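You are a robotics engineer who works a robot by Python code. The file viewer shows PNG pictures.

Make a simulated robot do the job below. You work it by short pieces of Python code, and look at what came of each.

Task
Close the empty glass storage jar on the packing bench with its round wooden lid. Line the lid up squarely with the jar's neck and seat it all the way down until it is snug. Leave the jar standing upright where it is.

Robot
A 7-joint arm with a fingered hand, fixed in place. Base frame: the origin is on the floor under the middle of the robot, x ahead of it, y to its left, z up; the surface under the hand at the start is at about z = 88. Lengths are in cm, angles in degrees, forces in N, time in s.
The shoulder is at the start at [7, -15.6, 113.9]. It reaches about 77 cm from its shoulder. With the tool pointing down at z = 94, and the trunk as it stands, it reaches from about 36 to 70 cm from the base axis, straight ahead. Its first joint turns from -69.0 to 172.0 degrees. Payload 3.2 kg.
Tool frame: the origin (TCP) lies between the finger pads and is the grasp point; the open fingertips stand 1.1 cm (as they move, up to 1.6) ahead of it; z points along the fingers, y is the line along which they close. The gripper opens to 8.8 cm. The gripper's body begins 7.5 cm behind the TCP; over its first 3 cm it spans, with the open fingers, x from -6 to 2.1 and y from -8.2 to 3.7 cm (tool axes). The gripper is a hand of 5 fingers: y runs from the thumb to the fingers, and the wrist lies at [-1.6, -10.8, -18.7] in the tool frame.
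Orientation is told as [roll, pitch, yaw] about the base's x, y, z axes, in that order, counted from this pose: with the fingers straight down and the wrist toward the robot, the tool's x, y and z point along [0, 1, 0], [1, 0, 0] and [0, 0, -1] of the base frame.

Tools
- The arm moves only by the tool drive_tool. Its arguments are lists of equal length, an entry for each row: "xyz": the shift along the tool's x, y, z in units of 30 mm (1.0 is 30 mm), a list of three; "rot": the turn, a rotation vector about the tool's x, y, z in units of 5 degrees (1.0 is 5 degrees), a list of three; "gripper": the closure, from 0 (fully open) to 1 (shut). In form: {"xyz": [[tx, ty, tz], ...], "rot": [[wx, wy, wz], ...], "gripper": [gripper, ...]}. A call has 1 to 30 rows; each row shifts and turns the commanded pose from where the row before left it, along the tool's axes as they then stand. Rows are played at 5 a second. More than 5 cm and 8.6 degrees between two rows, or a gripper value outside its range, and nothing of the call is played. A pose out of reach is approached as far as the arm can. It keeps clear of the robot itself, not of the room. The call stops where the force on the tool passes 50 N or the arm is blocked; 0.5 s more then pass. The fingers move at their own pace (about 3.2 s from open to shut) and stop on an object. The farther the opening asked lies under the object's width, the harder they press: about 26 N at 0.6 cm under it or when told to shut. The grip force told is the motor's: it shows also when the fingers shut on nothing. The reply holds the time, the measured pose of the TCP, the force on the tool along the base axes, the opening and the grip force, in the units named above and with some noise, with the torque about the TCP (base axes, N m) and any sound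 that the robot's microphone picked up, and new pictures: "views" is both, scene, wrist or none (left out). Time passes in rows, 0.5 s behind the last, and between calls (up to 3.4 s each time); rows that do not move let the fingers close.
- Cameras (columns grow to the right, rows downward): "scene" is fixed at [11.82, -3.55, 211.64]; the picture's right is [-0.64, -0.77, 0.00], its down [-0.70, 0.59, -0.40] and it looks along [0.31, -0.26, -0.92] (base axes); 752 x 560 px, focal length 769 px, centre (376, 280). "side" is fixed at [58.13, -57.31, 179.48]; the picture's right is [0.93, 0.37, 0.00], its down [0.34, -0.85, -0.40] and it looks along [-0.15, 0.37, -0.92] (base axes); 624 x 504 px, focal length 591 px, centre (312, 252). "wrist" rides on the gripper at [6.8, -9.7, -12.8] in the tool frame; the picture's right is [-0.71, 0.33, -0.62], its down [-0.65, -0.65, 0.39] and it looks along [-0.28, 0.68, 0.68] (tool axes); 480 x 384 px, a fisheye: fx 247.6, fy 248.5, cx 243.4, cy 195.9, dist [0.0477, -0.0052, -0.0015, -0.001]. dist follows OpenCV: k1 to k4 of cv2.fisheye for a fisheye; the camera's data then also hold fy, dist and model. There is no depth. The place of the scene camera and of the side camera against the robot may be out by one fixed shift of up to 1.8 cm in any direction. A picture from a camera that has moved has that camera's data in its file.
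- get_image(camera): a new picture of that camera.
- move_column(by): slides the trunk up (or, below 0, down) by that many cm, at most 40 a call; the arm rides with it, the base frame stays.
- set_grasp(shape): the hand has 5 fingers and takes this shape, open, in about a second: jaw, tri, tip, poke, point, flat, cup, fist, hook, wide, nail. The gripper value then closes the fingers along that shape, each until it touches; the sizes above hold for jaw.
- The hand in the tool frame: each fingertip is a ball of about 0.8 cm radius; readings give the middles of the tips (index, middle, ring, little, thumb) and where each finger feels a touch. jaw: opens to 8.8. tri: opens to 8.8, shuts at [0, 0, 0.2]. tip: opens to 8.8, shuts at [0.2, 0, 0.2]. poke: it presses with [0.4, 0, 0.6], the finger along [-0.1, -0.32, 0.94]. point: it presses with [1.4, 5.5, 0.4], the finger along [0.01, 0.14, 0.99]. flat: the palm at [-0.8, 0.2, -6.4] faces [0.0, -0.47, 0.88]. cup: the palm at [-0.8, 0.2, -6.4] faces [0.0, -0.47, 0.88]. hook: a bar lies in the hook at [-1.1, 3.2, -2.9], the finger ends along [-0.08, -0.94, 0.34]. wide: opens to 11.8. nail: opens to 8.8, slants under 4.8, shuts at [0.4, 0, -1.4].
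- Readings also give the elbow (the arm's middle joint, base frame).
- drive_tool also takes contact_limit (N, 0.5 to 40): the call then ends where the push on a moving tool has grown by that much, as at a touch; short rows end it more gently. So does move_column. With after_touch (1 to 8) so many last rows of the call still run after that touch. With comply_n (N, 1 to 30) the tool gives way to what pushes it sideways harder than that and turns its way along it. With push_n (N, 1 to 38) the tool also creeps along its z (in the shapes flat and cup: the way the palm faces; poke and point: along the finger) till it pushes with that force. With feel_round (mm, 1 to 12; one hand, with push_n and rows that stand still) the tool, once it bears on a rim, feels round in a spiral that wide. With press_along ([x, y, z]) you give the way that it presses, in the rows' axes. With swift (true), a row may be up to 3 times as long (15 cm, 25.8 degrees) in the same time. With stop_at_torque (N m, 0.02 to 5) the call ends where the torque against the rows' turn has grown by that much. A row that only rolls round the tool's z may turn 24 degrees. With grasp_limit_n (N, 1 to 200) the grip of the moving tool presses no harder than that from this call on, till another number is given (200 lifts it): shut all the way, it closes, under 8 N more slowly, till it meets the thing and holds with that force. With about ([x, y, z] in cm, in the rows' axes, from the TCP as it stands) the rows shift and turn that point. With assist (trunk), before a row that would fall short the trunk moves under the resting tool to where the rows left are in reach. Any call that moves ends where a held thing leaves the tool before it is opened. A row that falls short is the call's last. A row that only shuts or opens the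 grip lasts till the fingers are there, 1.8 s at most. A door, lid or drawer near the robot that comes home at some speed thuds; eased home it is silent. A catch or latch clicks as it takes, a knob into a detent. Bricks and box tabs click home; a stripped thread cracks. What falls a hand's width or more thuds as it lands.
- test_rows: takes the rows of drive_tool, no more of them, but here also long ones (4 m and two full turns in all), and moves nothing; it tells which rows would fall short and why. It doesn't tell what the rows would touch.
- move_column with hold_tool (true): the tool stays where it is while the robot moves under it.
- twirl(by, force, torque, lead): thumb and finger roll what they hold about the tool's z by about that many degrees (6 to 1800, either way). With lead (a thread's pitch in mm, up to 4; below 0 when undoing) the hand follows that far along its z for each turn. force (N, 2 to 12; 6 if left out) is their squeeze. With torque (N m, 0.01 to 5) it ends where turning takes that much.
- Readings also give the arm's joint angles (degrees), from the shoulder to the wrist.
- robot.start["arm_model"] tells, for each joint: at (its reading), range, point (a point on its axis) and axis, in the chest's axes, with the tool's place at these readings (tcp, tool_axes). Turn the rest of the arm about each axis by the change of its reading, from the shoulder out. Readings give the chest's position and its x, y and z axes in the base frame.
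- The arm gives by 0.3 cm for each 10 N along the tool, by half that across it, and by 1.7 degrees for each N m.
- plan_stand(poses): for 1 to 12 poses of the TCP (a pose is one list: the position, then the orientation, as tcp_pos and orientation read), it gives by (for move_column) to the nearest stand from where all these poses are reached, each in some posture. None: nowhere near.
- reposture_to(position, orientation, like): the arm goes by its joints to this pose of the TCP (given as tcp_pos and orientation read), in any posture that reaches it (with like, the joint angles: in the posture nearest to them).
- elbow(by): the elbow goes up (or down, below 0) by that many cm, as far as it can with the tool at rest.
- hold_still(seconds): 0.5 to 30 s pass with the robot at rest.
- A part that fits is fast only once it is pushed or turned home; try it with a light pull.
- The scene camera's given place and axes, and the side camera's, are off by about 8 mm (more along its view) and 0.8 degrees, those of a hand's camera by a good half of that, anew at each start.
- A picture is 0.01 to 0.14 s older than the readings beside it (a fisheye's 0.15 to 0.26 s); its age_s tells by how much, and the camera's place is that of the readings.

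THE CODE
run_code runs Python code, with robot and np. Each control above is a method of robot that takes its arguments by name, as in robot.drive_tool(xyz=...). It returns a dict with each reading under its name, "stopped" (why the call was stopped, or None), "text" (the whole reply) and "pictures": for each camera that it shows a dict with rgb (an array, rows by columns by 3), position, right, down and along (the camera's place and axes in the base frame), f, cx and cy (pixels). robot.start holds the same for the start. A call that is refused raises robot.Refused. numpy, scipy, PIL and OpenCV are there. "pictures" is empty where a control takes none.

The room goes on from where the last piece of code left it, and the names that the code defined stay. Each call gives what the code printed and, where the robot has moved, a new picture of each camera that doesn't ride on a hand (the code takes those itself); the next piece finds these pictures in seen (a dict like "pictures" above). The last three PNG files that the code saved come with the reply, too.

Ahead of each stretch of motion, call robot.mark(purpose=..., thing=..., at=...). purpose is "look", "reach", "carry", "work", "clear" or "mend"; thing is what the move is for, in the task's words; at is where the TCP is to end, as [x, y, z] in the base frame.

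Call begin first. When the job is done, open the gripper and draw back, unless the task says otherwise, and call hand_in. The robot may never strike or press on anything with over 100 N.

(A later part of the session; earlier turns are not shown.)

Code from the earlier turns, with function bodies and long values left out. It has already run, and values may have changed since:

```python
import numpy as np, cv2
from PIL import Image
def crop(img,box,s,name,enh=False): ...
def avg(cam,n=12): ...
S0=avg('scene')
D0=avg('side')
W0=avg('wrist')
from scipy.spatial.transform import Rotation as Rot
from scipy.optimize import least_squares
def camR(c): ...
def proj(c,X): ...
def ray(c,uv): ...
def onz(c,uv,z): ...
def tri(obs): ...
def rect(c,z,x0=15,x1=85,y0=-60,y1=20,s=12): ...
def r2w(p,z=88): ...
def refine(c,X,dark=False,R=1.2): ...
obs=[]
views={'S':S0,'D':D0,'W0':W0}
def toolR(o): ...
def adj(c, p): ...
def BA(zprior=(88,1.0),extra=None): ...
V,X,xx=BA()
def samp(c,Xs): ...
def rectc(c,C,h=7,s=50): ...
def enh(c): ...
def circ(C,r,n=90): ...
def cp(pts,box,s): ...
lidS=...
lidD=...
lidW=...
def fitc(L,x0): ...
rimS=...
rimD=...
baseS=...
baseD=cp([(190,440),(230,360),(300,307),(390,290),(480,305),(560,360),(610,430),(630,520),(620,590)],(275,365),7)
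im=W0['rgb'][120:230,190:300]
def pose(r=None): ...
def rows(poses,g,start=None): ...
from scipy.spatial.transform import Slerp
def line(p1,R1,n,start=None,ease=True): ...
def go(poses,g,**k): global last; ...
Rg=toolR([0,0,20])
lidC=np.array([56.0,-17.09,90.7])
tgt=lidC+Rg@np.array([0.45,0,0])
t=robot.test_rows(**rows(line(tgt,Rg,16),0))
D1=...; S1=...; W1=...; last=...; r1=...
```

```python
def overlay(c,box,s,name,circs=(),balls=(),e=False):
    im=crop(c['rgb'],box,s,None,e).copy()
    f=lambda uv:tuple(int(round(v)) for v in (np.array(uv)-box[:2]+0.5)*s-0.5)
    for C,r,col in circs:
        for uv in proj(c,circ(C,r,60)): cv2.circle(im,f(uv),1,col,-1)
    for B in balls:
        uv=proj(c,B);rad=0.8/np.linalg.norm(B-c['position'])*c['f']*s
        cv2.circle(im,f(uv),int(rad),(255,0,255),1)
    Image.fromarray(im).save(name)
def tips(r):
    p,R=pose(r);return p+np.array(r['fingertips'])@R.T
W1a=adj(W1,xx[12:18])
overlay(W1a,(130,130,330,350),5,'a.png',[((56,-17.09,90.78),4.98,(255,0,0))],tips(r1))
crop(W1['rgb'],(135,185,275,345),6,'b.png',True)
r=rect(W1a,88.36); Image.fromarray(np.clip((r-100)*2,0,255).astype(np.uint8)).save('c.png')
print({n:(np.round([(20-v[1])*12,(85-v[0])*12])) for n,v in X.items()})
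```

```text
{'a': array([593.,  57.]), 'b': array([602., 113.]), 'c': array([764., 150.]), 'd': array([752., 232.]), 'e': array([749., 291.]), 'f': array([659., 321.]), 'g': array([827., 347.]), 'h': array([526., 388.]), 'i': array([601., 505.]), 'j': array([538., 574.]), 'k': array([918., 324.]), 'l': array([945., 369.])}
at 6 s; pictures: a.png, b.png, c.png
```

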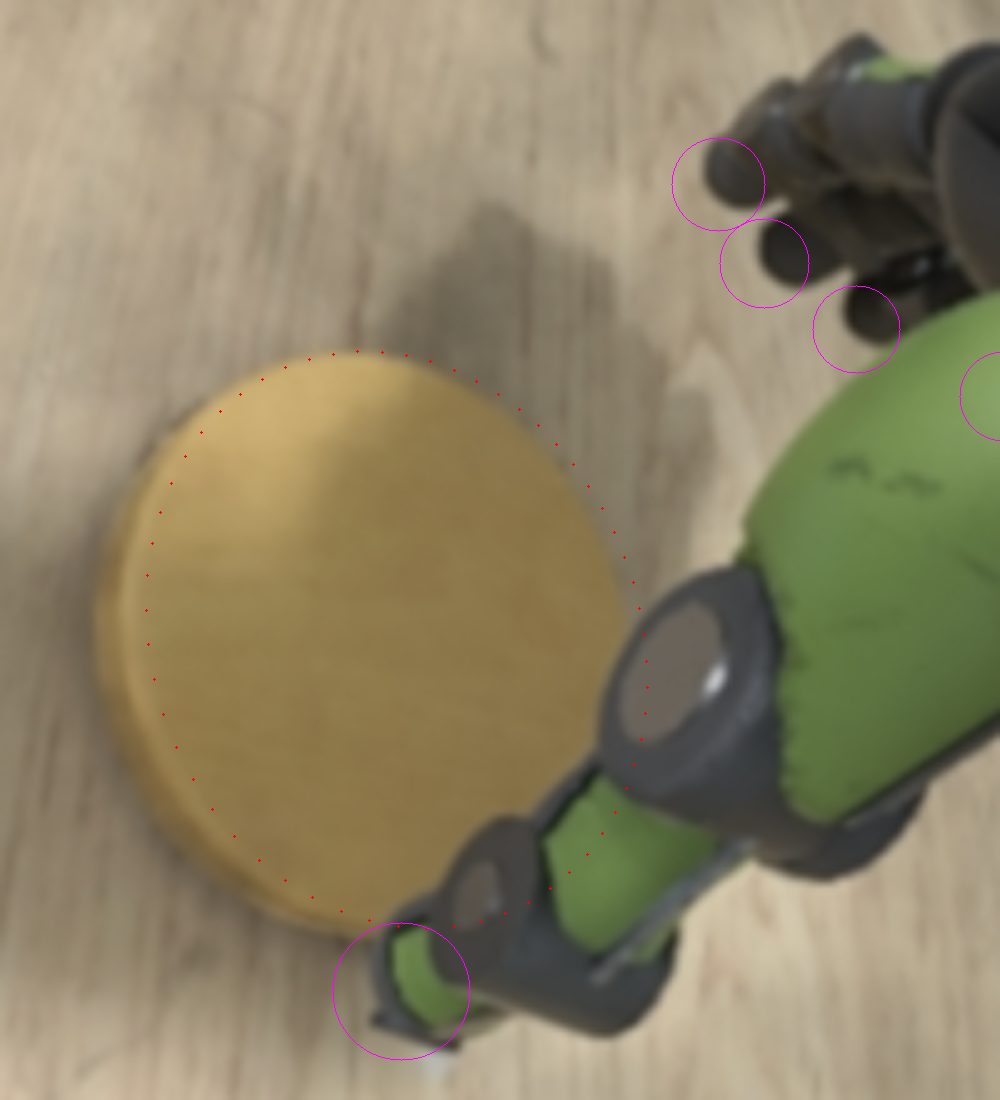

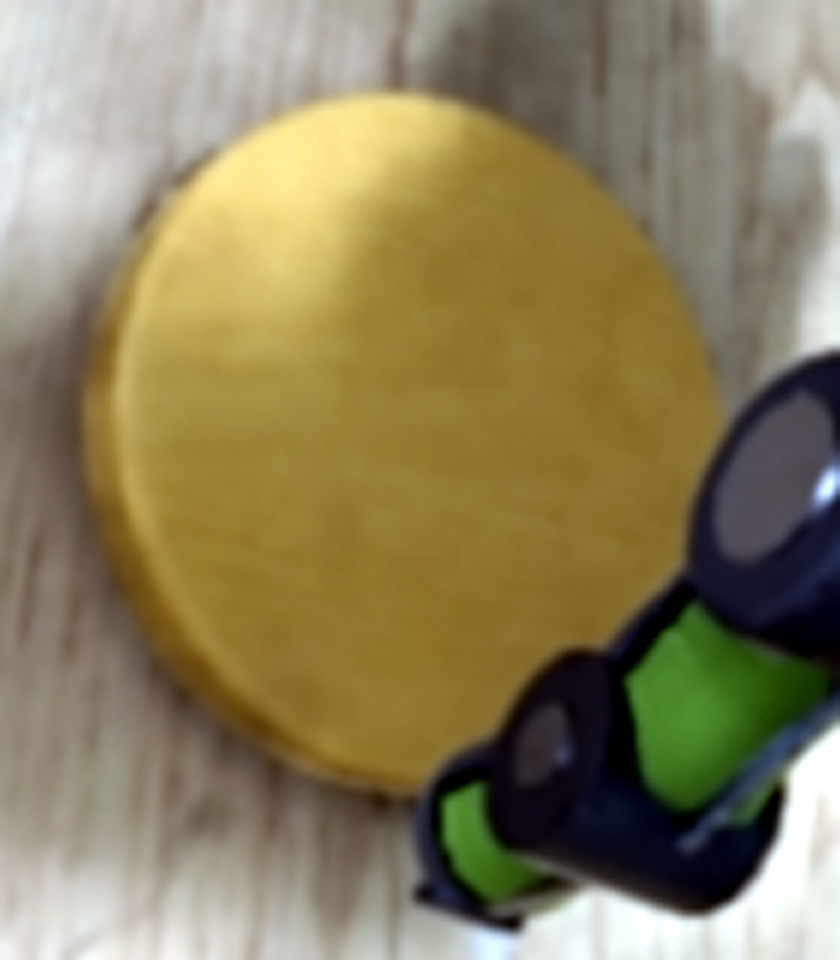

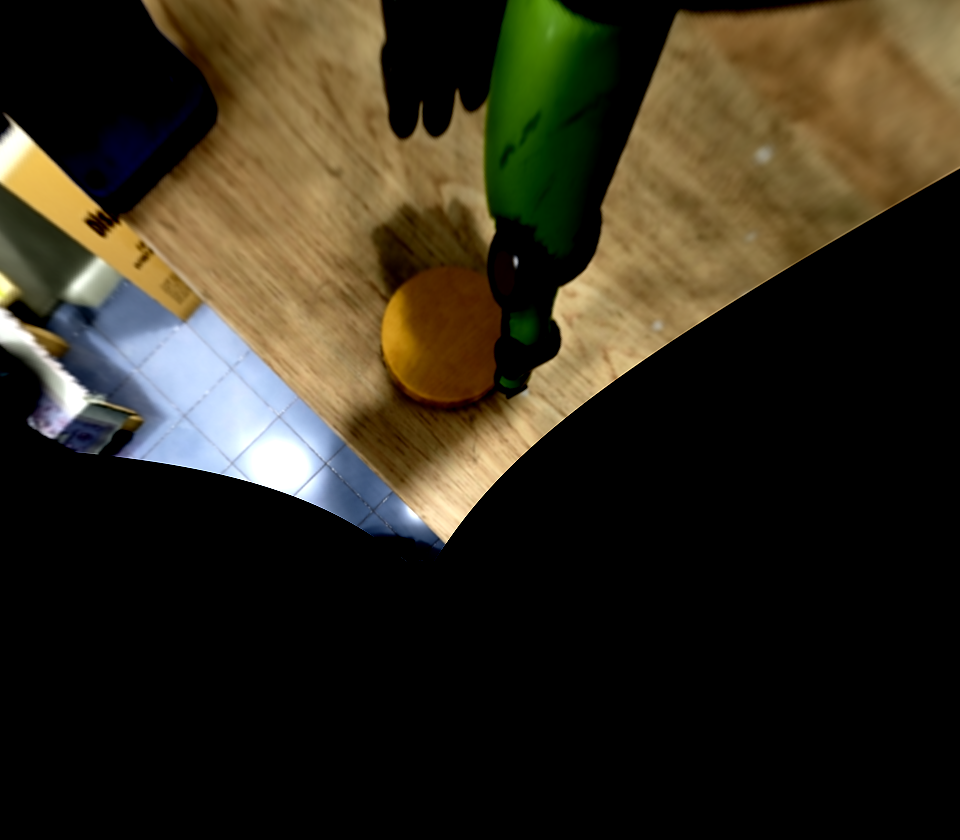

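```python
views['W1']=W1
for n,p in (('c',(764,154)),('d',(750,237)),('f',(657,326))):
    uv,m=refine(W1a,r2w(p,88.36),R=0.8);obs.append(('W1',n,uv));print(n,uv,m)
lidW1=cp([(118,400),(135,290),(180,195),(270,122),(390,92),(500,120),(600,190),(670,280),(718,400),(135,510),(190,625),(260,710),(350,768)],(135,185),6)
circles={'lid':([56,-17,90.7,5],[('S',lidS),('D',lidD),('W0',lidW),('W1',lidW1)]),
 'rim':([57.7,-48.5,104.8,4.9],[('S',rimS),('D',rimD)]),
 'base':([57.7,-48.5,88.8,4.9],[('S',baseS),('D',baseD)])}
known=[]
def BA2(zprior=(88,0.5),show=True):
    names=sorted({o[1] for o in obs});cn=list(circles);o0=22+2*len(names);wn=[k for k in views if k[0]=='W'];o1=o0+4*len(cn)
    def unpack(x):
        V={}
        for k,c in views.items():
            if k=='S': V[k]=adj(c,x[0:6]);V[k]['position']=V[k]['position']+x[18:21]
            elif k=='D': V[k]=adj(c,x[6:12]);V[k]['position']=V[k]['position']+x[18:21]
            else: j=wn.index(k);V[k]=adj(c,x[12:18]+x[o1+6*j:o1+6*j+6])
        return V,{n:np.array([x[22+2*i],x[23+2*i],x[21]]) for i,n in enumerate(names)},{n:x[o0+4*i:o0+4*i+4] for i,n in enumerate(cn)}
    def res(x):
        V,X,C=unpack(x)
        r=[(proj(V[v],X[n])-uv)/0.35 for v,n,uv in obs]
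        sg=np.array([.5,.5,.9,.5,.5,.5])
        r+=[x[0:6]/sg,x[6:12]/sg,x[12:18]/(sg*.6),x[18:21]/0.9,[(x[21]-zprior[0])/zprior[1]],x[o1:]/np.tile([.04,.04,.04,.08,.08,.08],len(wn))]
        for n in cn:
            for v,p in circles[n][1]:
                d=np.linalg.norm(V[v]['position']-C[n][:3])/V[v]['f']
                r.append((np.linalg.norm(onz(V[v],p,C[n][2])[:,:2]-C[n][:2],axis=1)-C[n][3])/(0.6*d))
        r.append((C['rim'][:2]-C['base'][:2])/0.03)
        for v,B,uv,s in known: r.append((proj(V[v],B)-uv)/s)
        return np.concatenate(r)
    x=np.zeros(o1+6*len(wn));x[21]=88
    for i,n in enumerate(names):
        o=[o for o in obs if o[1]==n][-1]; x[22+2*i:24+2*i]=onz(views[o[0]],o[2],88)[:2]
    for i,n in enumerate(cn): x[o0+4*i:o0+4*i+4]=circles[n][0]
    s=least_squares(res,x,loss='soft_l1',f_scale=2);sd=np.sqrt(np.diag(np.linalg.inv(s.jac.T@s.jac)))
    V,X,C=unpack(s.x)
    print('cost',round(s.cost,1),len(s.fun),'params',np.round(s.x[:22],2),'\nsd',sd[:22]);print(C,sd[o0:o1])
    return V,X,C,s.x
V,X,C,xx=BA2()
T=tips(r1)
known=[('W1',T[i],cp([p],(130,130),5)[0],2.5) for i,p in ((0,(740,172)),(1,(793,252)),(2,(878,310)))]
Vb,Xb,Cb,xb=BA2()
p,R=pose()
print(R.T@(C['lid'][:3]-p),R.T@(Cb['lid'][:3]-p))
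d=dict(V['D']);d['rgb']=D1['rgb'];overlay(d,(340,190,470,300),7,'a.png',[(C['lid'][:3],C['lid'][3],(255,0,0))],tips(r1))
d=dict(V['S']);d['rgb']=S1['rgb'];overlay(d,(200,250,330,370),7,'b.png',[(C['lid'][:3],C['lid'][3],(255,0,0))],tips(r1))
overlay(V['W1'],(130,130,330,350),5,'c.png',[(C['lid'][:3],C['lid'][3],(255,0,0)),(C['lid'][:3]-[0,0,1.5],C['lid'][3],(0,0,255))],tips(r1))
```

```text
c [361.97 327.89] 25.891975
d [347.28 357.53] 14.370644
f [302.08 368.86] 26.19239
cost 20.7 197 params [ 0.18  0.09  0.2  -0.72 -0.43  0.01 -0.03  0.06 -0.09 -0.24  0.24 -0.25
  0.08  0.13  0.16 -0.28 -0.48 -0.34 -0.54 -0.57 -0.3  88.19] 
sd [0.4  0.44 0.54 0.22 0.17 0.2  0.39 0.42 0.56 0.2  0.17 0.2  0.27 0.26
 0.37 0.17 0.16 0.16 0.51 0.5  0.59 0.34]
{'lid': array([ 55.76, -17.04,  90.57,   4.96]), 'rim': array([ 57.48, -48.47, 104.72,   4.88]), 'base': array([ 57.47, -48.48,  88.44,   4.85])} [0.38 0.29 0.34 0.03 0.41 0.34 0.35 0.03 0.41 0.34 0.36 0.04]
cost 22.0 203 params [ 0.18  0.11  0.35 -0.73 -0.42  0.01 -0.05  0.04  0.05 -0.23  0.23 -0.25
 -0.23  0.23  0.22 -0.32 -0.5  -0.36 -0.67 -0.48 -0.58 87.94] 
sd [0.4  0.45 0.54 0.22 0.17 0.18 0.39 0.42 0.56 0.2  0.17 0.18 0.15 0.13
 0.36 0.16 0.15 0.14 0.5  0.46 0.57 0.28]
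{'lid': array([ 55.56, -16.95,  90.32,   4.95]), 'rim': array([ 57.28, -48.33, 104.45,   4.88]), 'base': array([ 57.27, -48.34,  88.19,   4.84])} [0.35 0.12 0.27 0.03 0.38 0.19 0.28 0.03 0.38 0.19 0.3  0.04]
[-0.36 -0.19  5.01] [-0.21 -0.35  5.26]
at 6 s; pictures: a.png, b.png, c.png
```

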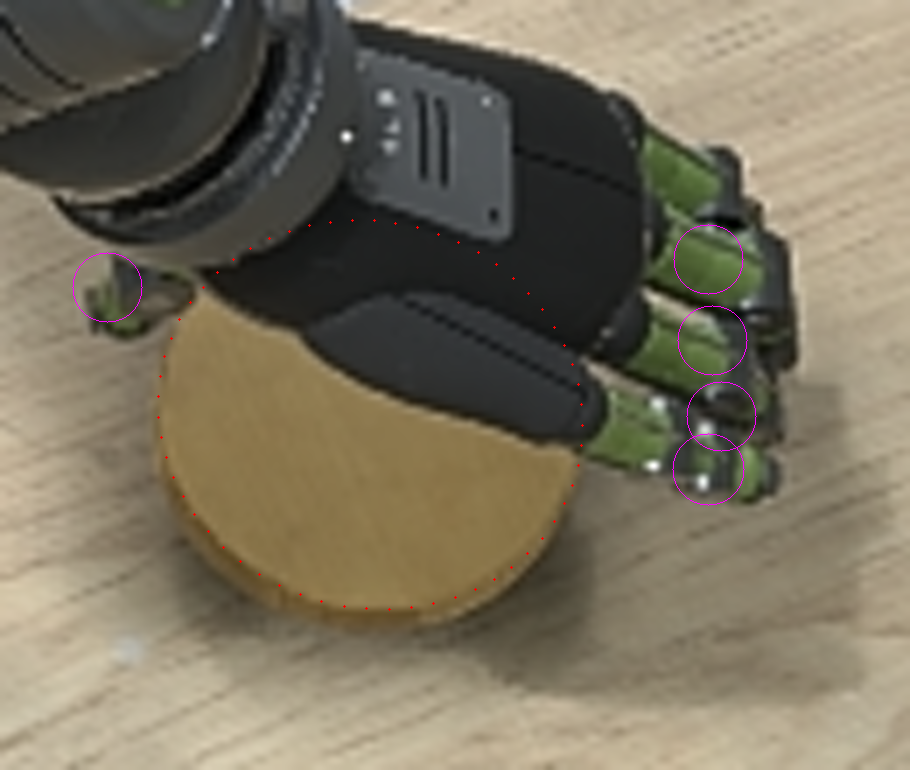

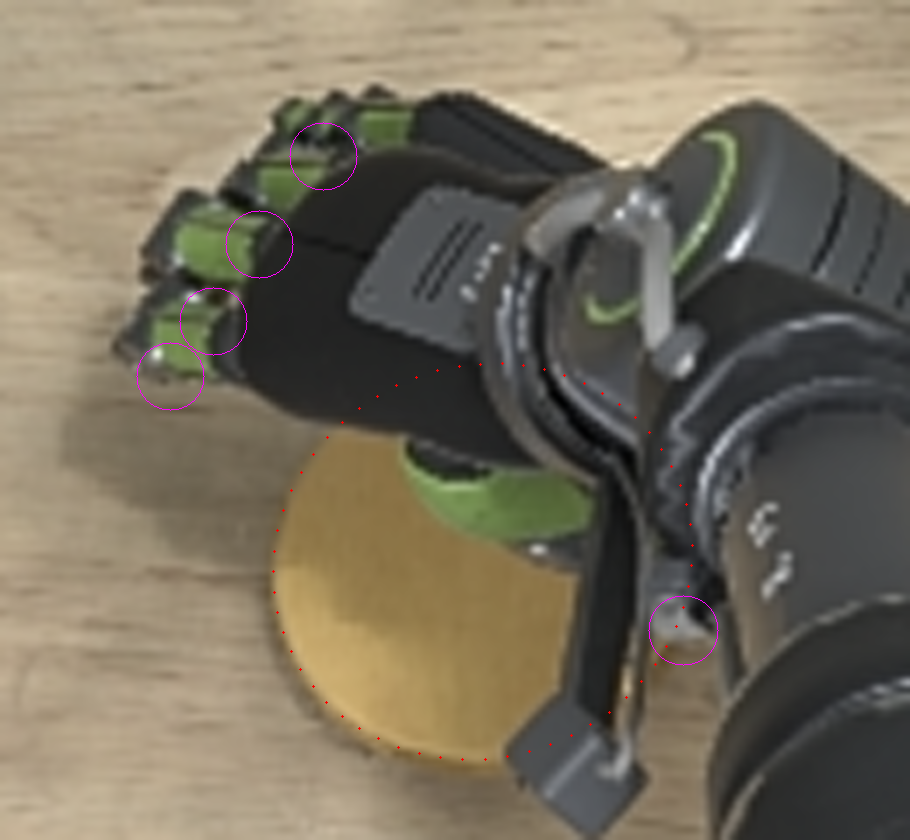

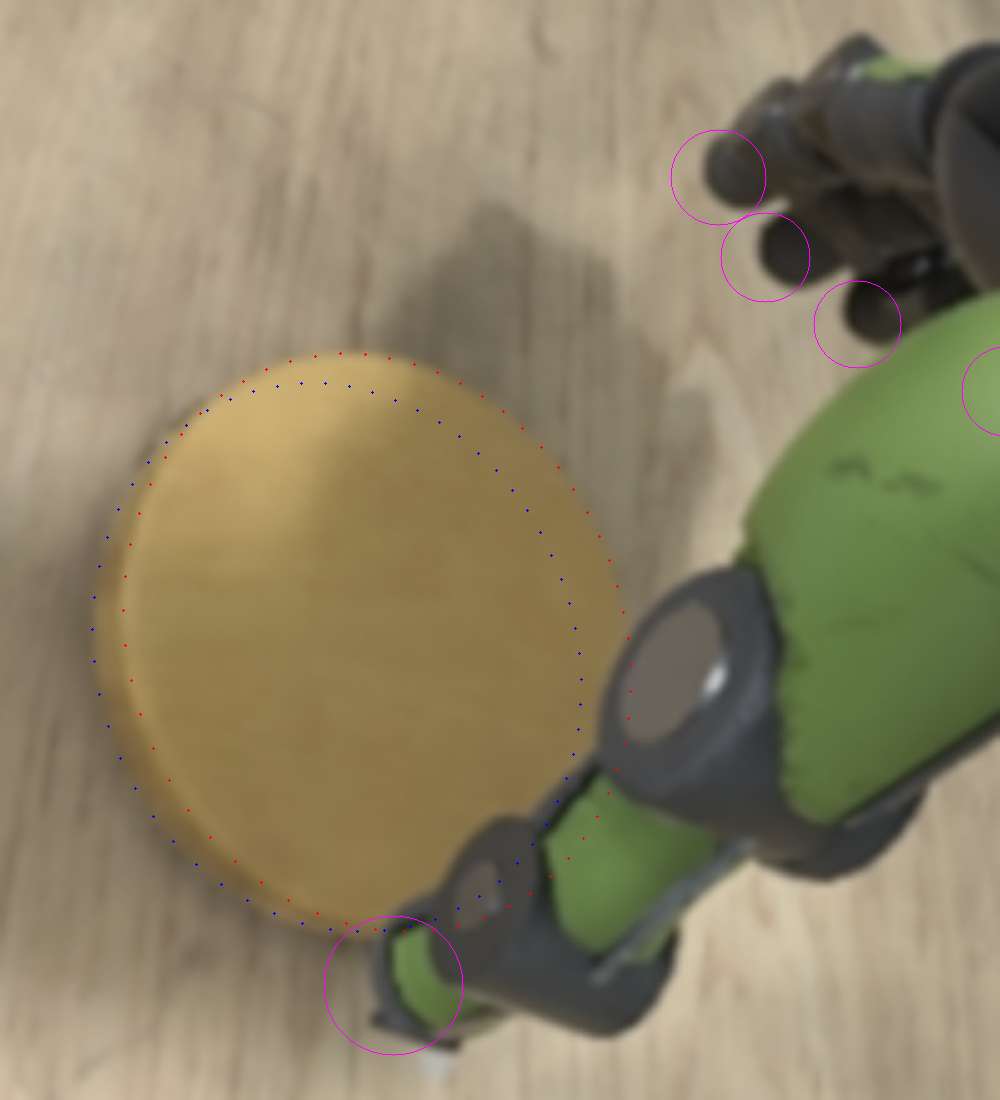

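```python
V,X,C,xx=Vb,Xb,Cb,xb
tgt=C['lid'][:3]+Rg@np.array([0.4,0.03,0]);tgt[2]=89.5
robot.mark(purpose='reach',thing='round wooden lid',at=tgt.tolist())
go(line(tgt,Rg,7),0,contact_limit=5)
W2=avg('wrist');r2=last
W2a=adj(W2,xx[12:18])
overlay(W2a,(150,120,350,350),5,'c.png',[(C['lid'][:3],C['lid'][3],(255,0,0)),(C['lid'][:3]-[0,0,1.4],C['lid'][3],(0,0,255))],tips(r2))
```

```text
t: 8.7
tcp_pos: [55.45, -16.51, 89.4]
orientation: [0.0, 0.2, 19.7]
wrist_force: [-0.7, -0.1, -0.3]
torque: [-0.03, -0.01, 0.01]
gripper_width: 11.76
grasp_force: 0.0
shape: wide
fingertips: [[0.88, 6.52, -1.07], [-0.85, 6.64, -0.53], [-2.86, 6.63, -0.97], [-4.93, 5.86, -2.83], [0.04, -6.74, -0.42]]
joint angles: [137.0, -3.7, -12.8, 100.8, -92.4, 24.9, 77.5]
elbow: [25.81, -14.48, 130.01]
joints allow a turn about the tool's z of: [150.0, -90.0]
trunk travel left (down, up): [-76.4, 7.6]
chest position: [0.06, -0.11, 113.9]
chest axes: [[1.0, 0.0, -0.0009], [0.0, 1.0, 0.001], [0.0009, -0.001, 1.0]]
at 9 s; pictures: scene, side, c.png
```

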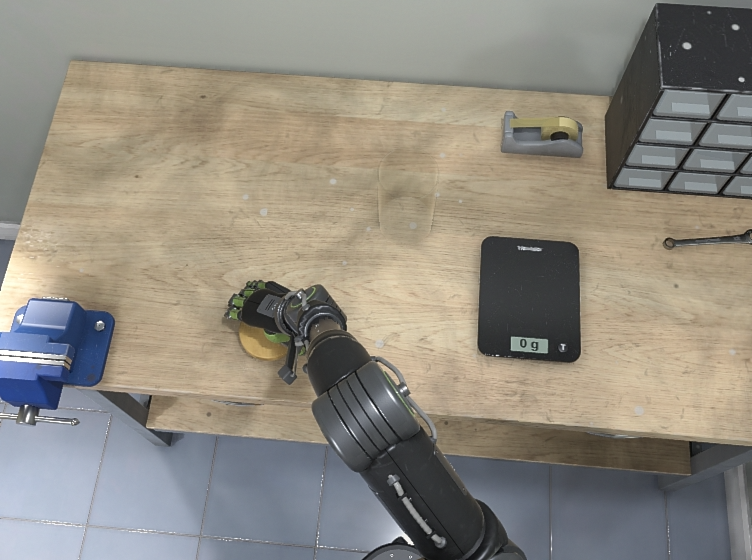

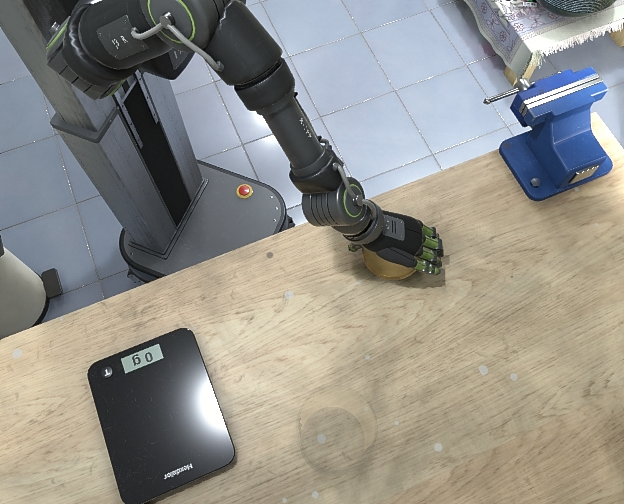

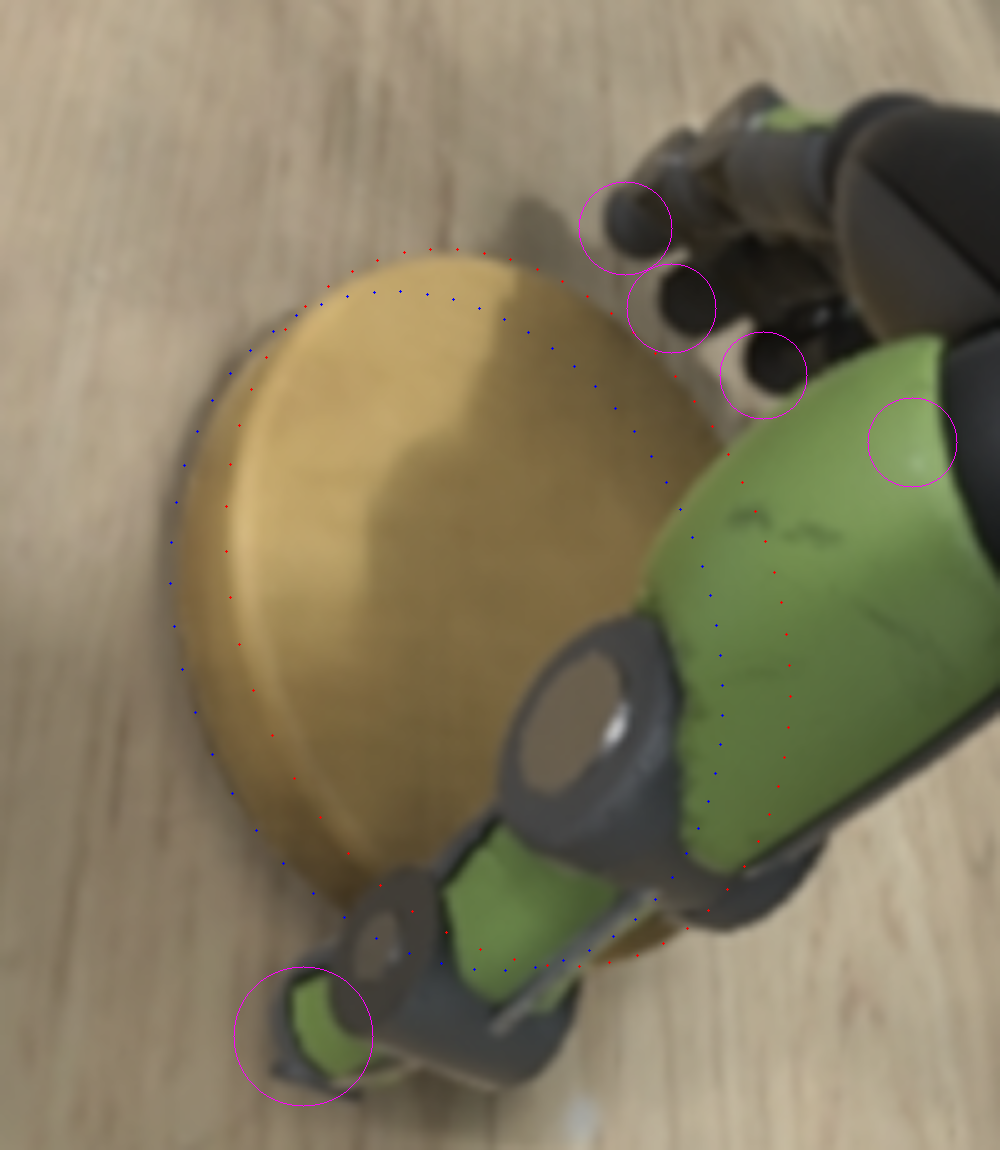

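```python
G=0.28
last=robot.drive_tool(xyz=[[0,0,0]]*3,rot=[[0,0,0]]*3,gripper=[G]*3);print(last['text'])
W3=avg('wrist');r3=last
W3a=adj(W3,xx[12:18])
overlay(W3a,(150,120,350,350),5,'c.png',[(C['lid'][:3],C['lid'][3],(255,0,0)),(C['lid'][:3]-[0,0,1.4],C['lid'][3],(0,0,255))],tips(r3))
```

```text
t: 10.2
tcp_pos: [55.5, -16.51, 89.63]
orientation: [-0.3, 0.0, 19.7]
wrist_force: [-1.5, -0.7, 3.3]
mean force: [-0.21, -0.01, 1.29]
torque: [0.0, -0.15, -0.02]
gripper_width: 8.61
grasp_force: 23.9
shape: wide
fingertips: [[0.9, 5.41, -0.29], [-1.03, 5.38, 0.23], [-2.81, 5.2, -0.21], [-4.5, 4.58, -1.91], [-0.03, -5.39, 0.06]]
touch: [[0.89, 4.76, -0.89], [-0.86, 4.92, 0.27], [-2.73, 4.44, -0.87], -, [0.02, -4.9, -0.4]]
joint angles: [137.3, -3.6, -12.8, 101.0, -92.1, 24.8, 77.2]
elbow: [26.17, -14.51, 130.45]
joints allow a turn about the tool's z of: [150.0, -90.0]
trunk travel left (down, up): [-76.4, 7.6]
chest position: [0.04, -0.06, 113.83]
chest axes: [[1.0, -0.0001, 0.0], [0.0001, 1.0, 0.0009], [0.0, -0.0009, 1.0]]
at 10 s; pictures: scene, side, c.png
```

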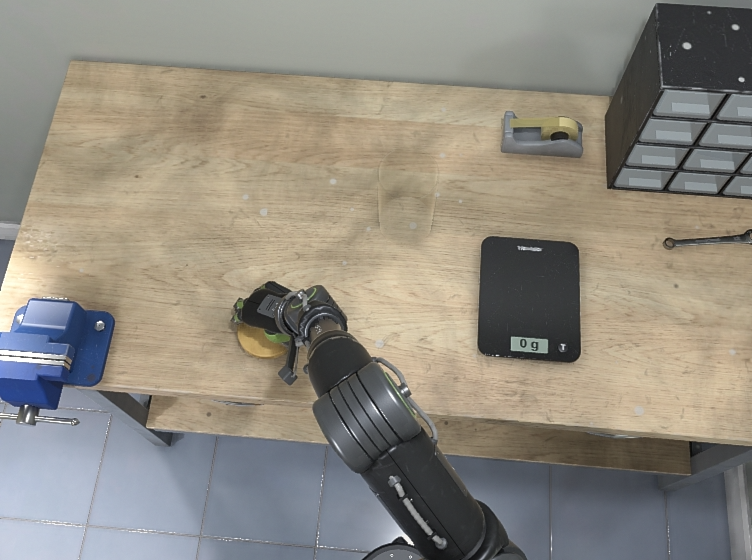

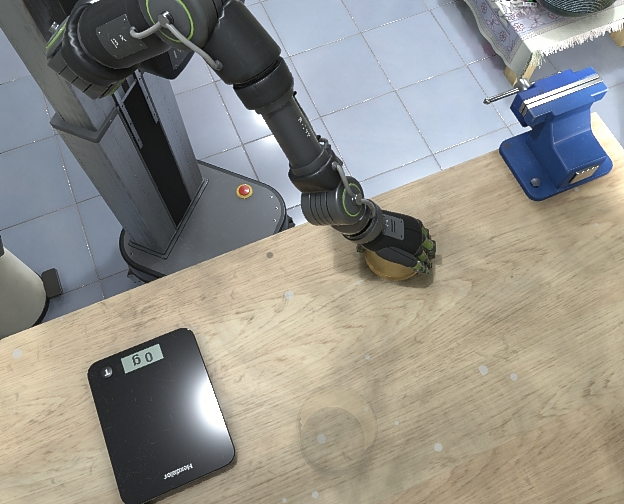

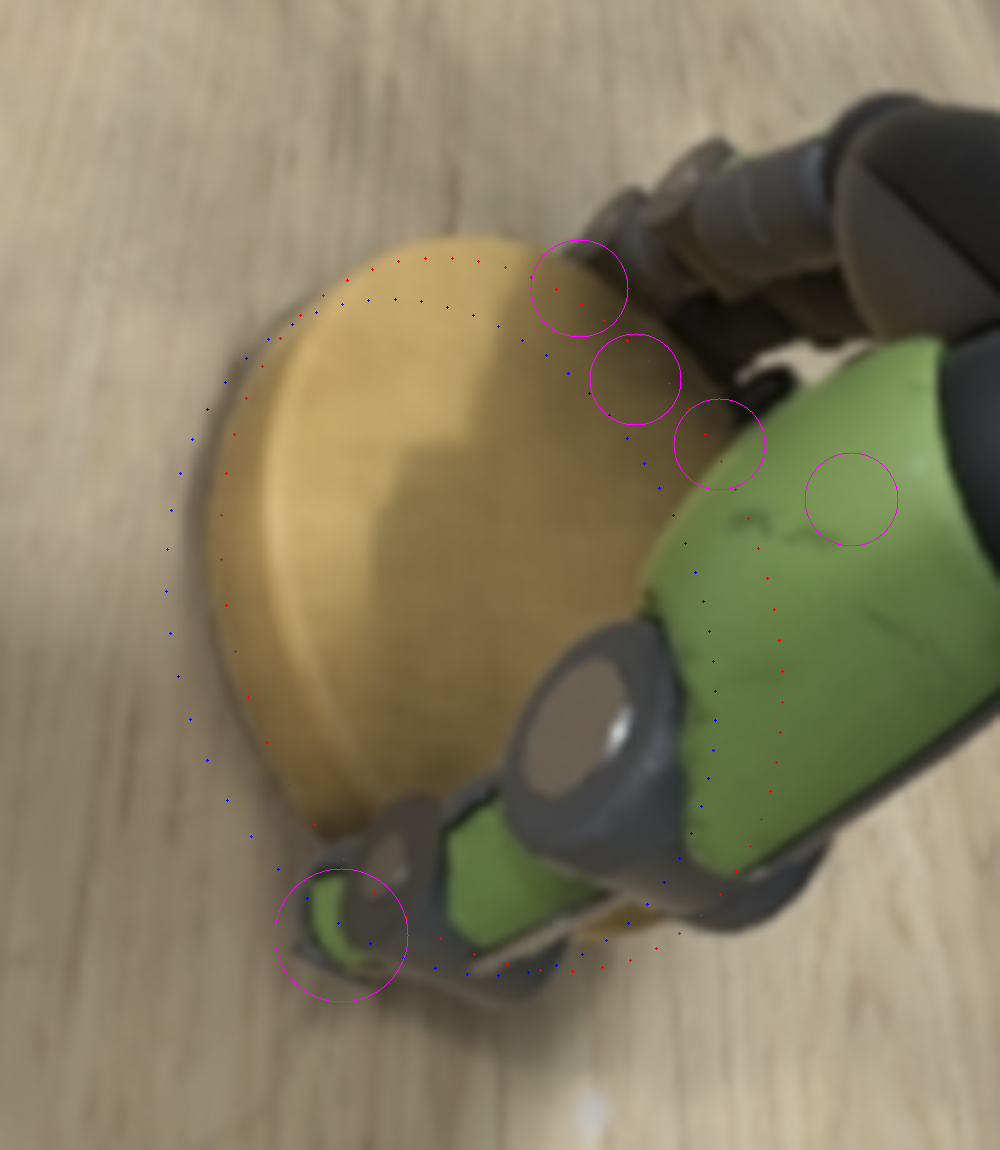

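```python
from scipy.ndimage import gaussian_filter1d, map_coordinates
def circ3(Cc,r,nrm,a):
    nrm=np.array(nrm,float)/np.linalg.norm(nrm);u=np.cross([0,1,0],nrm);u/=np.linalg.norm(u);v=np.cross(nrm,u)
    return np.array(Cc)+r*(np.cos(a)[:,None]*u+np.sin(a)[:,None]*v)
def polar(c,Cc,nrm=(0,0,1),r0=3.8,r1=6.8,s=100):
    a=np.radians(np.arange(0,360,0.4));rr=np.arange(r0,r1,1/s)
    Xs=np.stack([circ3(Cc,r,nrm,a) for r in rr]);return samp(c,Xs)
p,R=pose()
c3=p+R@np.array([-0.3,0,-0.75])
im=np.vstack([polar(V['W1'],C['lid'][:3]),polar(W2a,C['lid'][:3]),polar(W3a,c3)])
im=np.clip((im-40)*1.6,0,255).astype(np.uint8)
for k in range(3): im[300*k+115,::6]=(255,0,0)
Image.fromarray(im).save('a.png')
S3=avg('scene');D3=avg('side')
d=dict(V['D']);d['rgb']=D3['rgb'];overlay(d,(340,200,460,300),8,'b.png',[(c3,4.95,(255,0,0))],tips(r3))
d=dict(V['S']);d['rgb']=S3['rgb'];overlay(d,(215,270,325,380),8,'c.png',[(c3,4.95,(255,0,0))],tips(r3))
print(c3)
```

```text
[ 55.6  -16.79  90.38]
at 10 s; pictures: a.png, b.png, c.png
```

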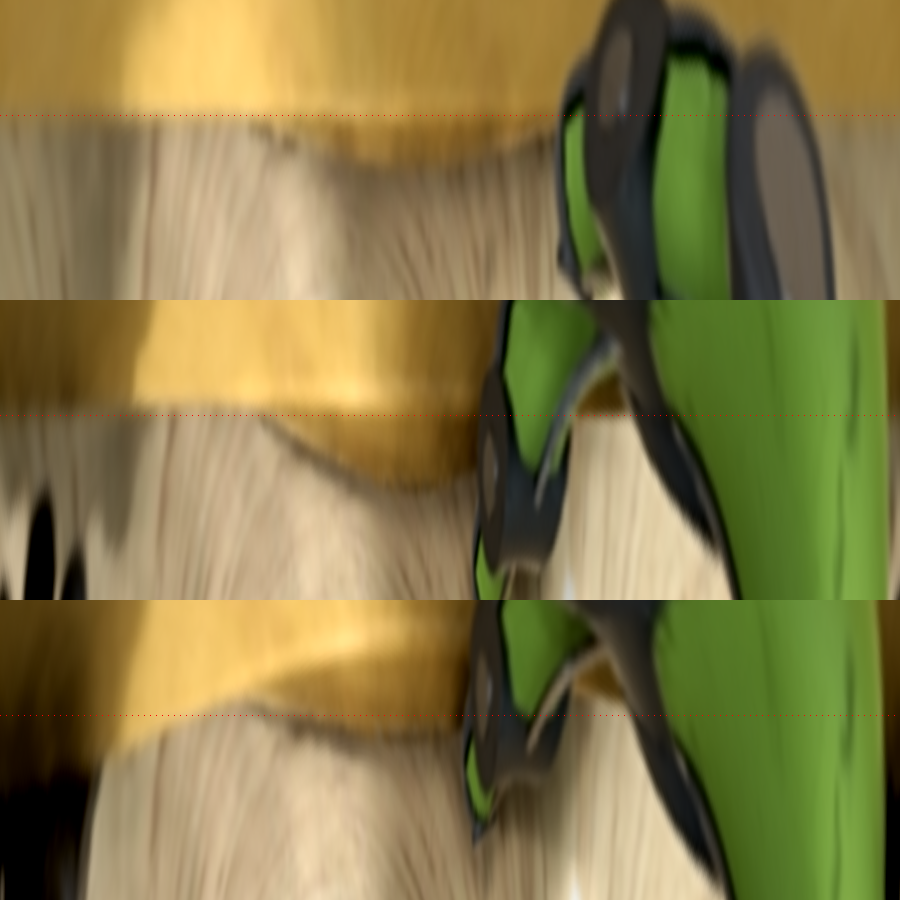

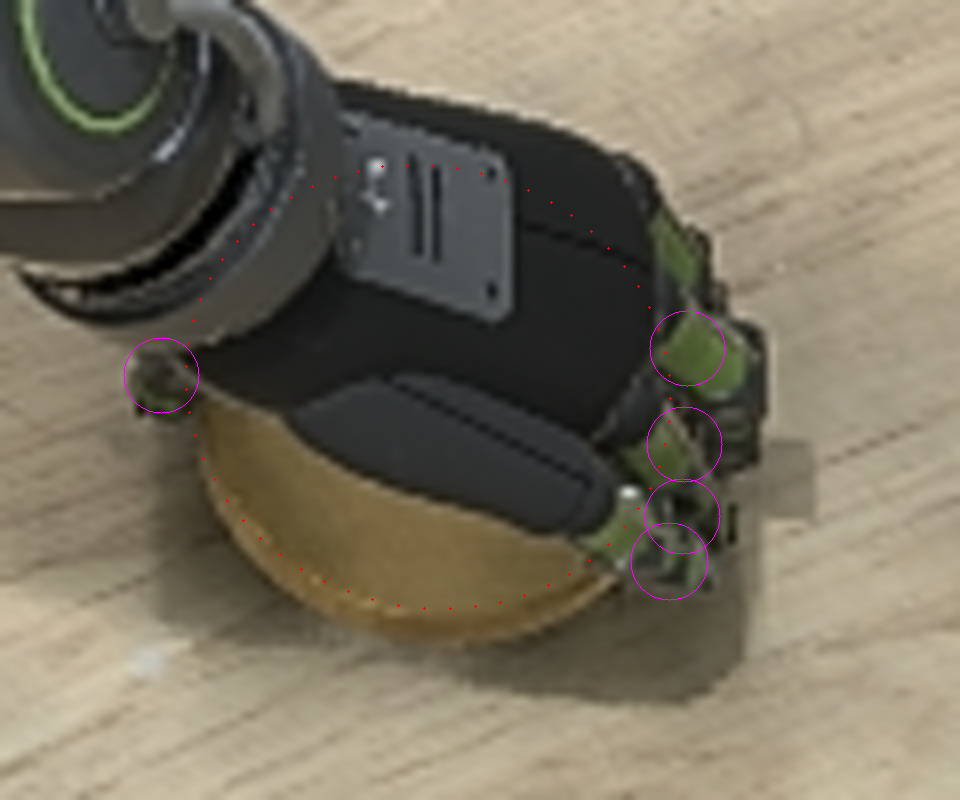

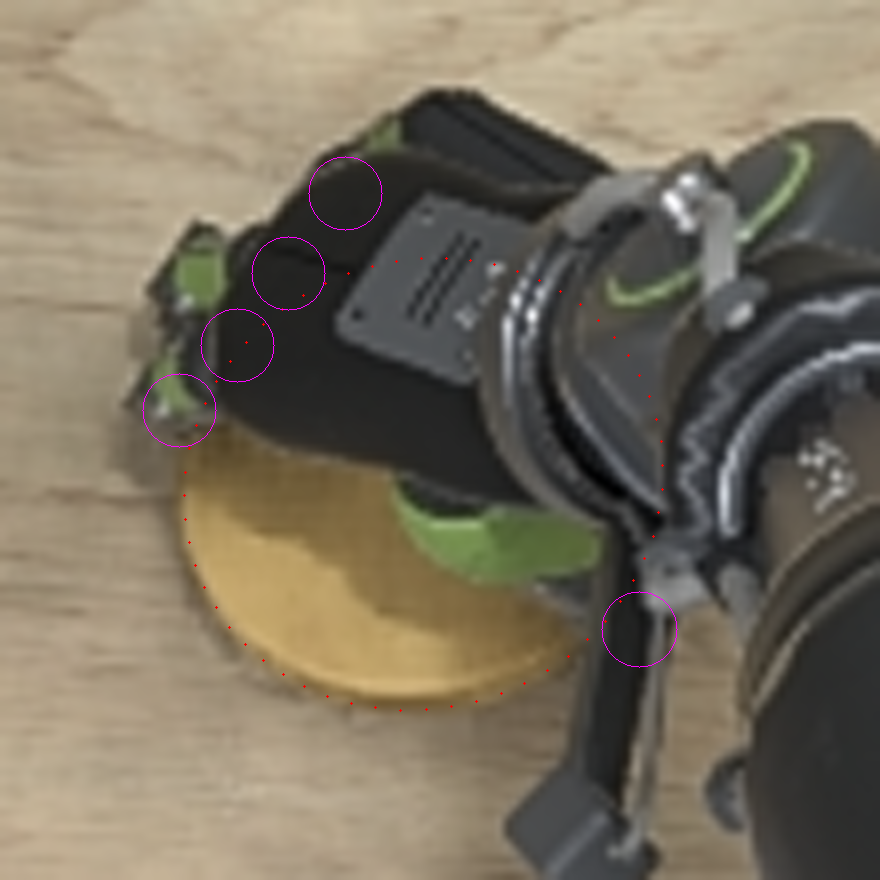

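```python
def sat(c):
    im=c['rgb'];return (im[...,0]-im[...,2])/(im[...,0]+8)
def edges(c,Cc,angs,r0,r1,feat,nrm=(0,0,1),sg=4):
    out=[];rr=np.arange(r0,r1,0.01)
    for a in np.radians(angs):
        uv=proj(c,np.array([circ3(Cc,r,nrm,np.array([a]))[0] for r in rr]))
        f=map_coordinates(feat,[uv[:,1],uv[:,0]],order=1)
        g=-gaussian_filter1d(f,sg,order=1,mode='nearest');i=np.argmax(g)
        lo=i;hi=i
        while lo>0 and g[lo-1]>0.5*g[i]:lo-=1
        while hi<len(g)-1 and g[hi+1]>0.5*g[i]:hi+=1
        w=g[lo:hi+1]-0.5*g[i];out.append((uv[lo:hi+1]*w[:,None]).sum(0)/w.sum())
    return np.array(out)
chroma=lambda c:c['rgb'][...,0]-1.3*c['rgb'][...,2]
lum=lambda c:c['rgb'].sum(-1)
A=lambda *L:np.concatenate([np.arange(a,b+1,6) for a,b in L])
# silhouette of chamfered disc: signed px distance via support function
aa=np.linspace(0,2*np.pi,360,endpoint=False)
dirs=np.stack([np.cos(np.linspace(0,2*np.pi,720,endpoint=False)),np.sin(np.linspace(0,2*np.pi,720,endpoint=False))],-1)
def sdist(c,X3,pts):
    h=(proj(c,X3)@dirs.T).max(0);return (pts@dirs.T-h).max(1)
def lidpts(Cc,n,r,t,ch=0.15):
    n=np.array(n,float)/np.linalg.norm(n)
    return np.vstack([circ3(Cc,r-ch,n,aa),circ3(Cc-ch*n,r,n,aa),circ3(Cc-t*n,r,n,aa)]),circ3(Cc-ch*n,r,n,aa)
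L0=C['lid'][:3]
E={}
E['S']=(edges(V['S'],L0,A((0,354)),4.4,6,sat(S0),sg=8),None)
E['D']=(edges(V['D'],L0,A((0,354)),4.4,6,sat(D0),sg=8),None)
E['W0']=(edges(V['W0'],L0,A((0,354)),4.2,7,sat(W0),sg=10),None)
E['W1']=(edges(V['W1'],L0,A((-20,215)),4.5,6,sat(W1),sg=6),edges(V['W1'],L0,A((130,195)),4.7,5.25,lum(W1)))
E['W2']=(edges(W2a,L0,A((0,182),(237,244)),4.5,6.1,sat(W2),sg=5),edges(W2a,L0,A((120,182)),4.6,5.15,lum(W2)))
views['W2']=W2
def showE(c,e,box,s,name,model=None):
    im=crop(c['rgb'],box,s,None).copy();f=lambda uv:tuple(int(round(v)) for v in (np.array(uv)-box[:2]+0.5)*s-0.5)
    for pts,col in zip(e,((255,0,0),(0,0,255))):
        if pts is not None:
            for uv in pts: cv2.circle(im,f(uv),2,col,-1)
    if model is not None:
        for uv in proj(c,model[::4]): cv2.circle(im,f(uv),1,(0,255,255),-1)
    Image.fromarray(im).save(name)
uv,m=refine(W2a,X['h'],R=0.8);obs.append(('W2','h',uv));print(uv,proj(W2a,X['h']),m)
for n in 'cdf':
    uv0=proj(W2a,X[n]);uv,m=refine(W2a,X[n],R=0.8);print(n,uv0,uv,m)
    if m>12 and np.linalg.norm(uv-uv0)<2.5: obs.append(('W2',n,uv))
del circles['lid']
def BA3(zprior=(88,0.5),x0=None):
    names=sorted({o[1] for o in obs});cn=list(circles);o0=27+2*len(names);wn=[k for k in views if k[0]=='W'];o1=o0+4*len(cn)
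    def unpack(x):
        V={}
        for k,c in views.items():
            if k=='S': V[k]=adj(c,x[0:6]);V[k]['position']=V[k]['position']+x[18:21]
            elif k=='D': V[k]=adj(c,x[6:12]);V[k]['position']=V[k]['position']+x[18:21]
            else: j=wn.index(k);V[k]=adj(c,x[12:18]+x[o1+6*j:o1+6*j+6])
        return V,{n:np.array([x[27+2*i],x[28+2*i],x[21]]) for i,n in enumerate(names)},{n:x[o0+4*i:o0+4*i+4] for i,n in enumerate(cn)}
    def res(x):
        V,X,C=unpack(x)
        r=[(proj(V[v],X[n])-uv)/0.35 for v,n,uv in obs]
        sg=np.array([.5,.5,.9,.5,.5,.5])
        r+=[x[0:6]/sg,x[6:12]/sg,x[12:18]/(sg*.6),x[18:21]/0.9,[(x[21]-zprior[0])/zprior[1]],x[o1:]/np.tile([.04,.04,.04,.08,.08,.08],len(wn))]
        for n in cn:
            for v,p in circles[n][1]:
                d=np.linalg.norm(V[v]['position']-C[n][:3])/V[v]['f']
                r.append((np.linalg.norm(onz(V[v],p,C[n][2])[:,:2]-C[n][:2],axis=1)-C[n][3])/(0.6*d))
        r.append((C['rim'][:2]-C['base'][:2])/0.03)
        sil,top=lidpts(x[22:25],(0,0,1),x[25],x[26])
        for v,(e1,e2) in E.items():
            r.append(sdist(V[v],sil[::2],e1)/0.9)
            if e2 is not None: r.append(sdist(V[v],top[::2],e2)/1.2)
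        for v,B,uv,s in known: r.append((proj(V[v],B)-uv)/s)
        return np.concatenate(r)
    x=np.zeros(o1+6*len(wn));x[:22]=xx[:22];x[22:27]=[55.56,-16.95,90.3,5,1.4]
    for i,n in enumerate(names): x[27+2*i:29+2*i]=X[n][:2]
    for i,n in enumerate(cn): x[o0+4*i:o0+4*i+4]=circles[n][0]
    s=least_squares(res,x,loss='soft_l1',f_scale=2,diff_step=None,max_nfev=15);sd=np.sqrt(np.diag(np.linalg.inv(s.jac.T@s.jac)))
    V_,X_,C_=unpack(s.x)
    print('cost',round(s.cost,1),len(s.fun),'params',np.round(s.x[:27],2),'\nsd',sd[:27]);print(C_,sd[o0:o1]);print(s.x[o1:])
    return V_,X_,C_,s.x
V,X,C,xx=BA3()
rl,tl=xx[25:27]
showE(V['W2'],E['W2'],(150,120,350,350),5,'a.png',lidpts(xx[22:25],(0,0,1),rl,tl)[0])
W3a=adj(W3,xx[12:18]);S3a=dict(V['S'],rgb=S3['rgb']);D3a=dict(V['D'],rgb=D3['rgb'])
e3=(edges(W3a,c3,A((48,180),(238,244)),4.4,5.8,sat(W3),sg=5),edges(W3a,c3,A((120,180)),4.1,4.8,lum(W3)))
eS=(edges(S3a,c3,A((50,180)),4.4,5.8,sat(S3),sg=8),None);eD=(edges(D3a,c3,A((225,325)),4.4,6,sat(D3),sg=8),None)
def fitlid(L,c0):
    def res(x):
        sil,top=lidpts(x[:3],(x[3],x[4],1),rl,tl);r=[]
        for c,(e1,e2) in L:
            r.append(sdist(c,sil,e1))
            if e2 is not None:r.append(sdist(c,top,e2)*0.7)
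        return np.concatenate(r)
    s=least_squares(res,[*c0,0,0],loss='soft_l1',f_scale=0.5);sd=np.sqrt(np.diag(np.linalg.inv(s.jac.T@s.jac)))*0.5
    n=np.array([s.x[3],s.x[4],1]);n/=np.linalg.norm(n);p,R=pose()
    print('top centre',s.x[:3],'tilt',np.degrees(s.x[3:]),'sd',sd[:3],np.degrees(sd[3:]),'rms',s.fun.std().round(2),'| tool',R.T@(s.x[:3]-p),np.degrees(R.T@n)[:2])
    return s.x[:3],n
fitlid([(W3a,e3)],c3)
Lc,Ln=fitlid([(W3a,e3),(S3a,eS),(D3a,eD)],c3)
showE(W3a,e3,(150,120,350,350),5,'b.png',lidpts(Lc,Ln,rl,tl)[0])
```

```text
[265.84 343.71] [265.41 344.29] 28.027954
c [396.19 321.44] [395.91 321.22] 23.292595
d [386.11 353.58] [385.61 353.17] 13.059502
f [348.92 368.92] [348.48 368.25] 24.078407
cost 42.6 443 params [  0.1    0.31   0.31  -0.57  -0.37   0.09  -0.01   0.2   -0.19  -0.22
   0.25  -0.15  -0.2    0.14   0.36  -0.44  -0.5   -0.3   -0.59  -0.39
  -0.82  87.76  55.83 -16.99  90.24   5.02   1.46] 
sd [0.39 0.46 0.54 0.21 0.17 0.16 0.39 0.43 0.56 0.2  0.16 0.17 0.13 0.12
 0.36 0.16 0.11 0.13 0.49 0.45 0.57 0.27 0.34 0.12 0.26 0.02 0.05]
{'rim': array([ 57.47, -48.43, 104.2 ,   4.89]), 'base': array([ 57.46, -48.44,  88.  ,   4.85])} [0.37 0.18 0.28 0.03 0.37 0.18 0.29 0.03]
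[-0.    0.01  0.   -0.06 -0.01 -0.04  0.03  0.02  0.08  0.03 -0.01  0.
 -0.03 -0.04 -0.07 -0.   -0.01  0.02]
top centre [ 56.45 -16.93  90.44] tilt [ 0.04 -0.25] sd [0.04 0.01 0.07] [0.47 0.77] rms 0.41 | tool [-0.72  0.76 -0.81] [-0.55 -0.05]
top centre [ 56.28 -16.93  90.62] tilt [ 1.25 -0.28] sd [0.05 0.01 0.07] [0.45 0.63] rms 0.89 | tool [-0.66  0.59 -0.98] [-0.98  1.08]
at 10 s; pictures: a.png, b.png
```

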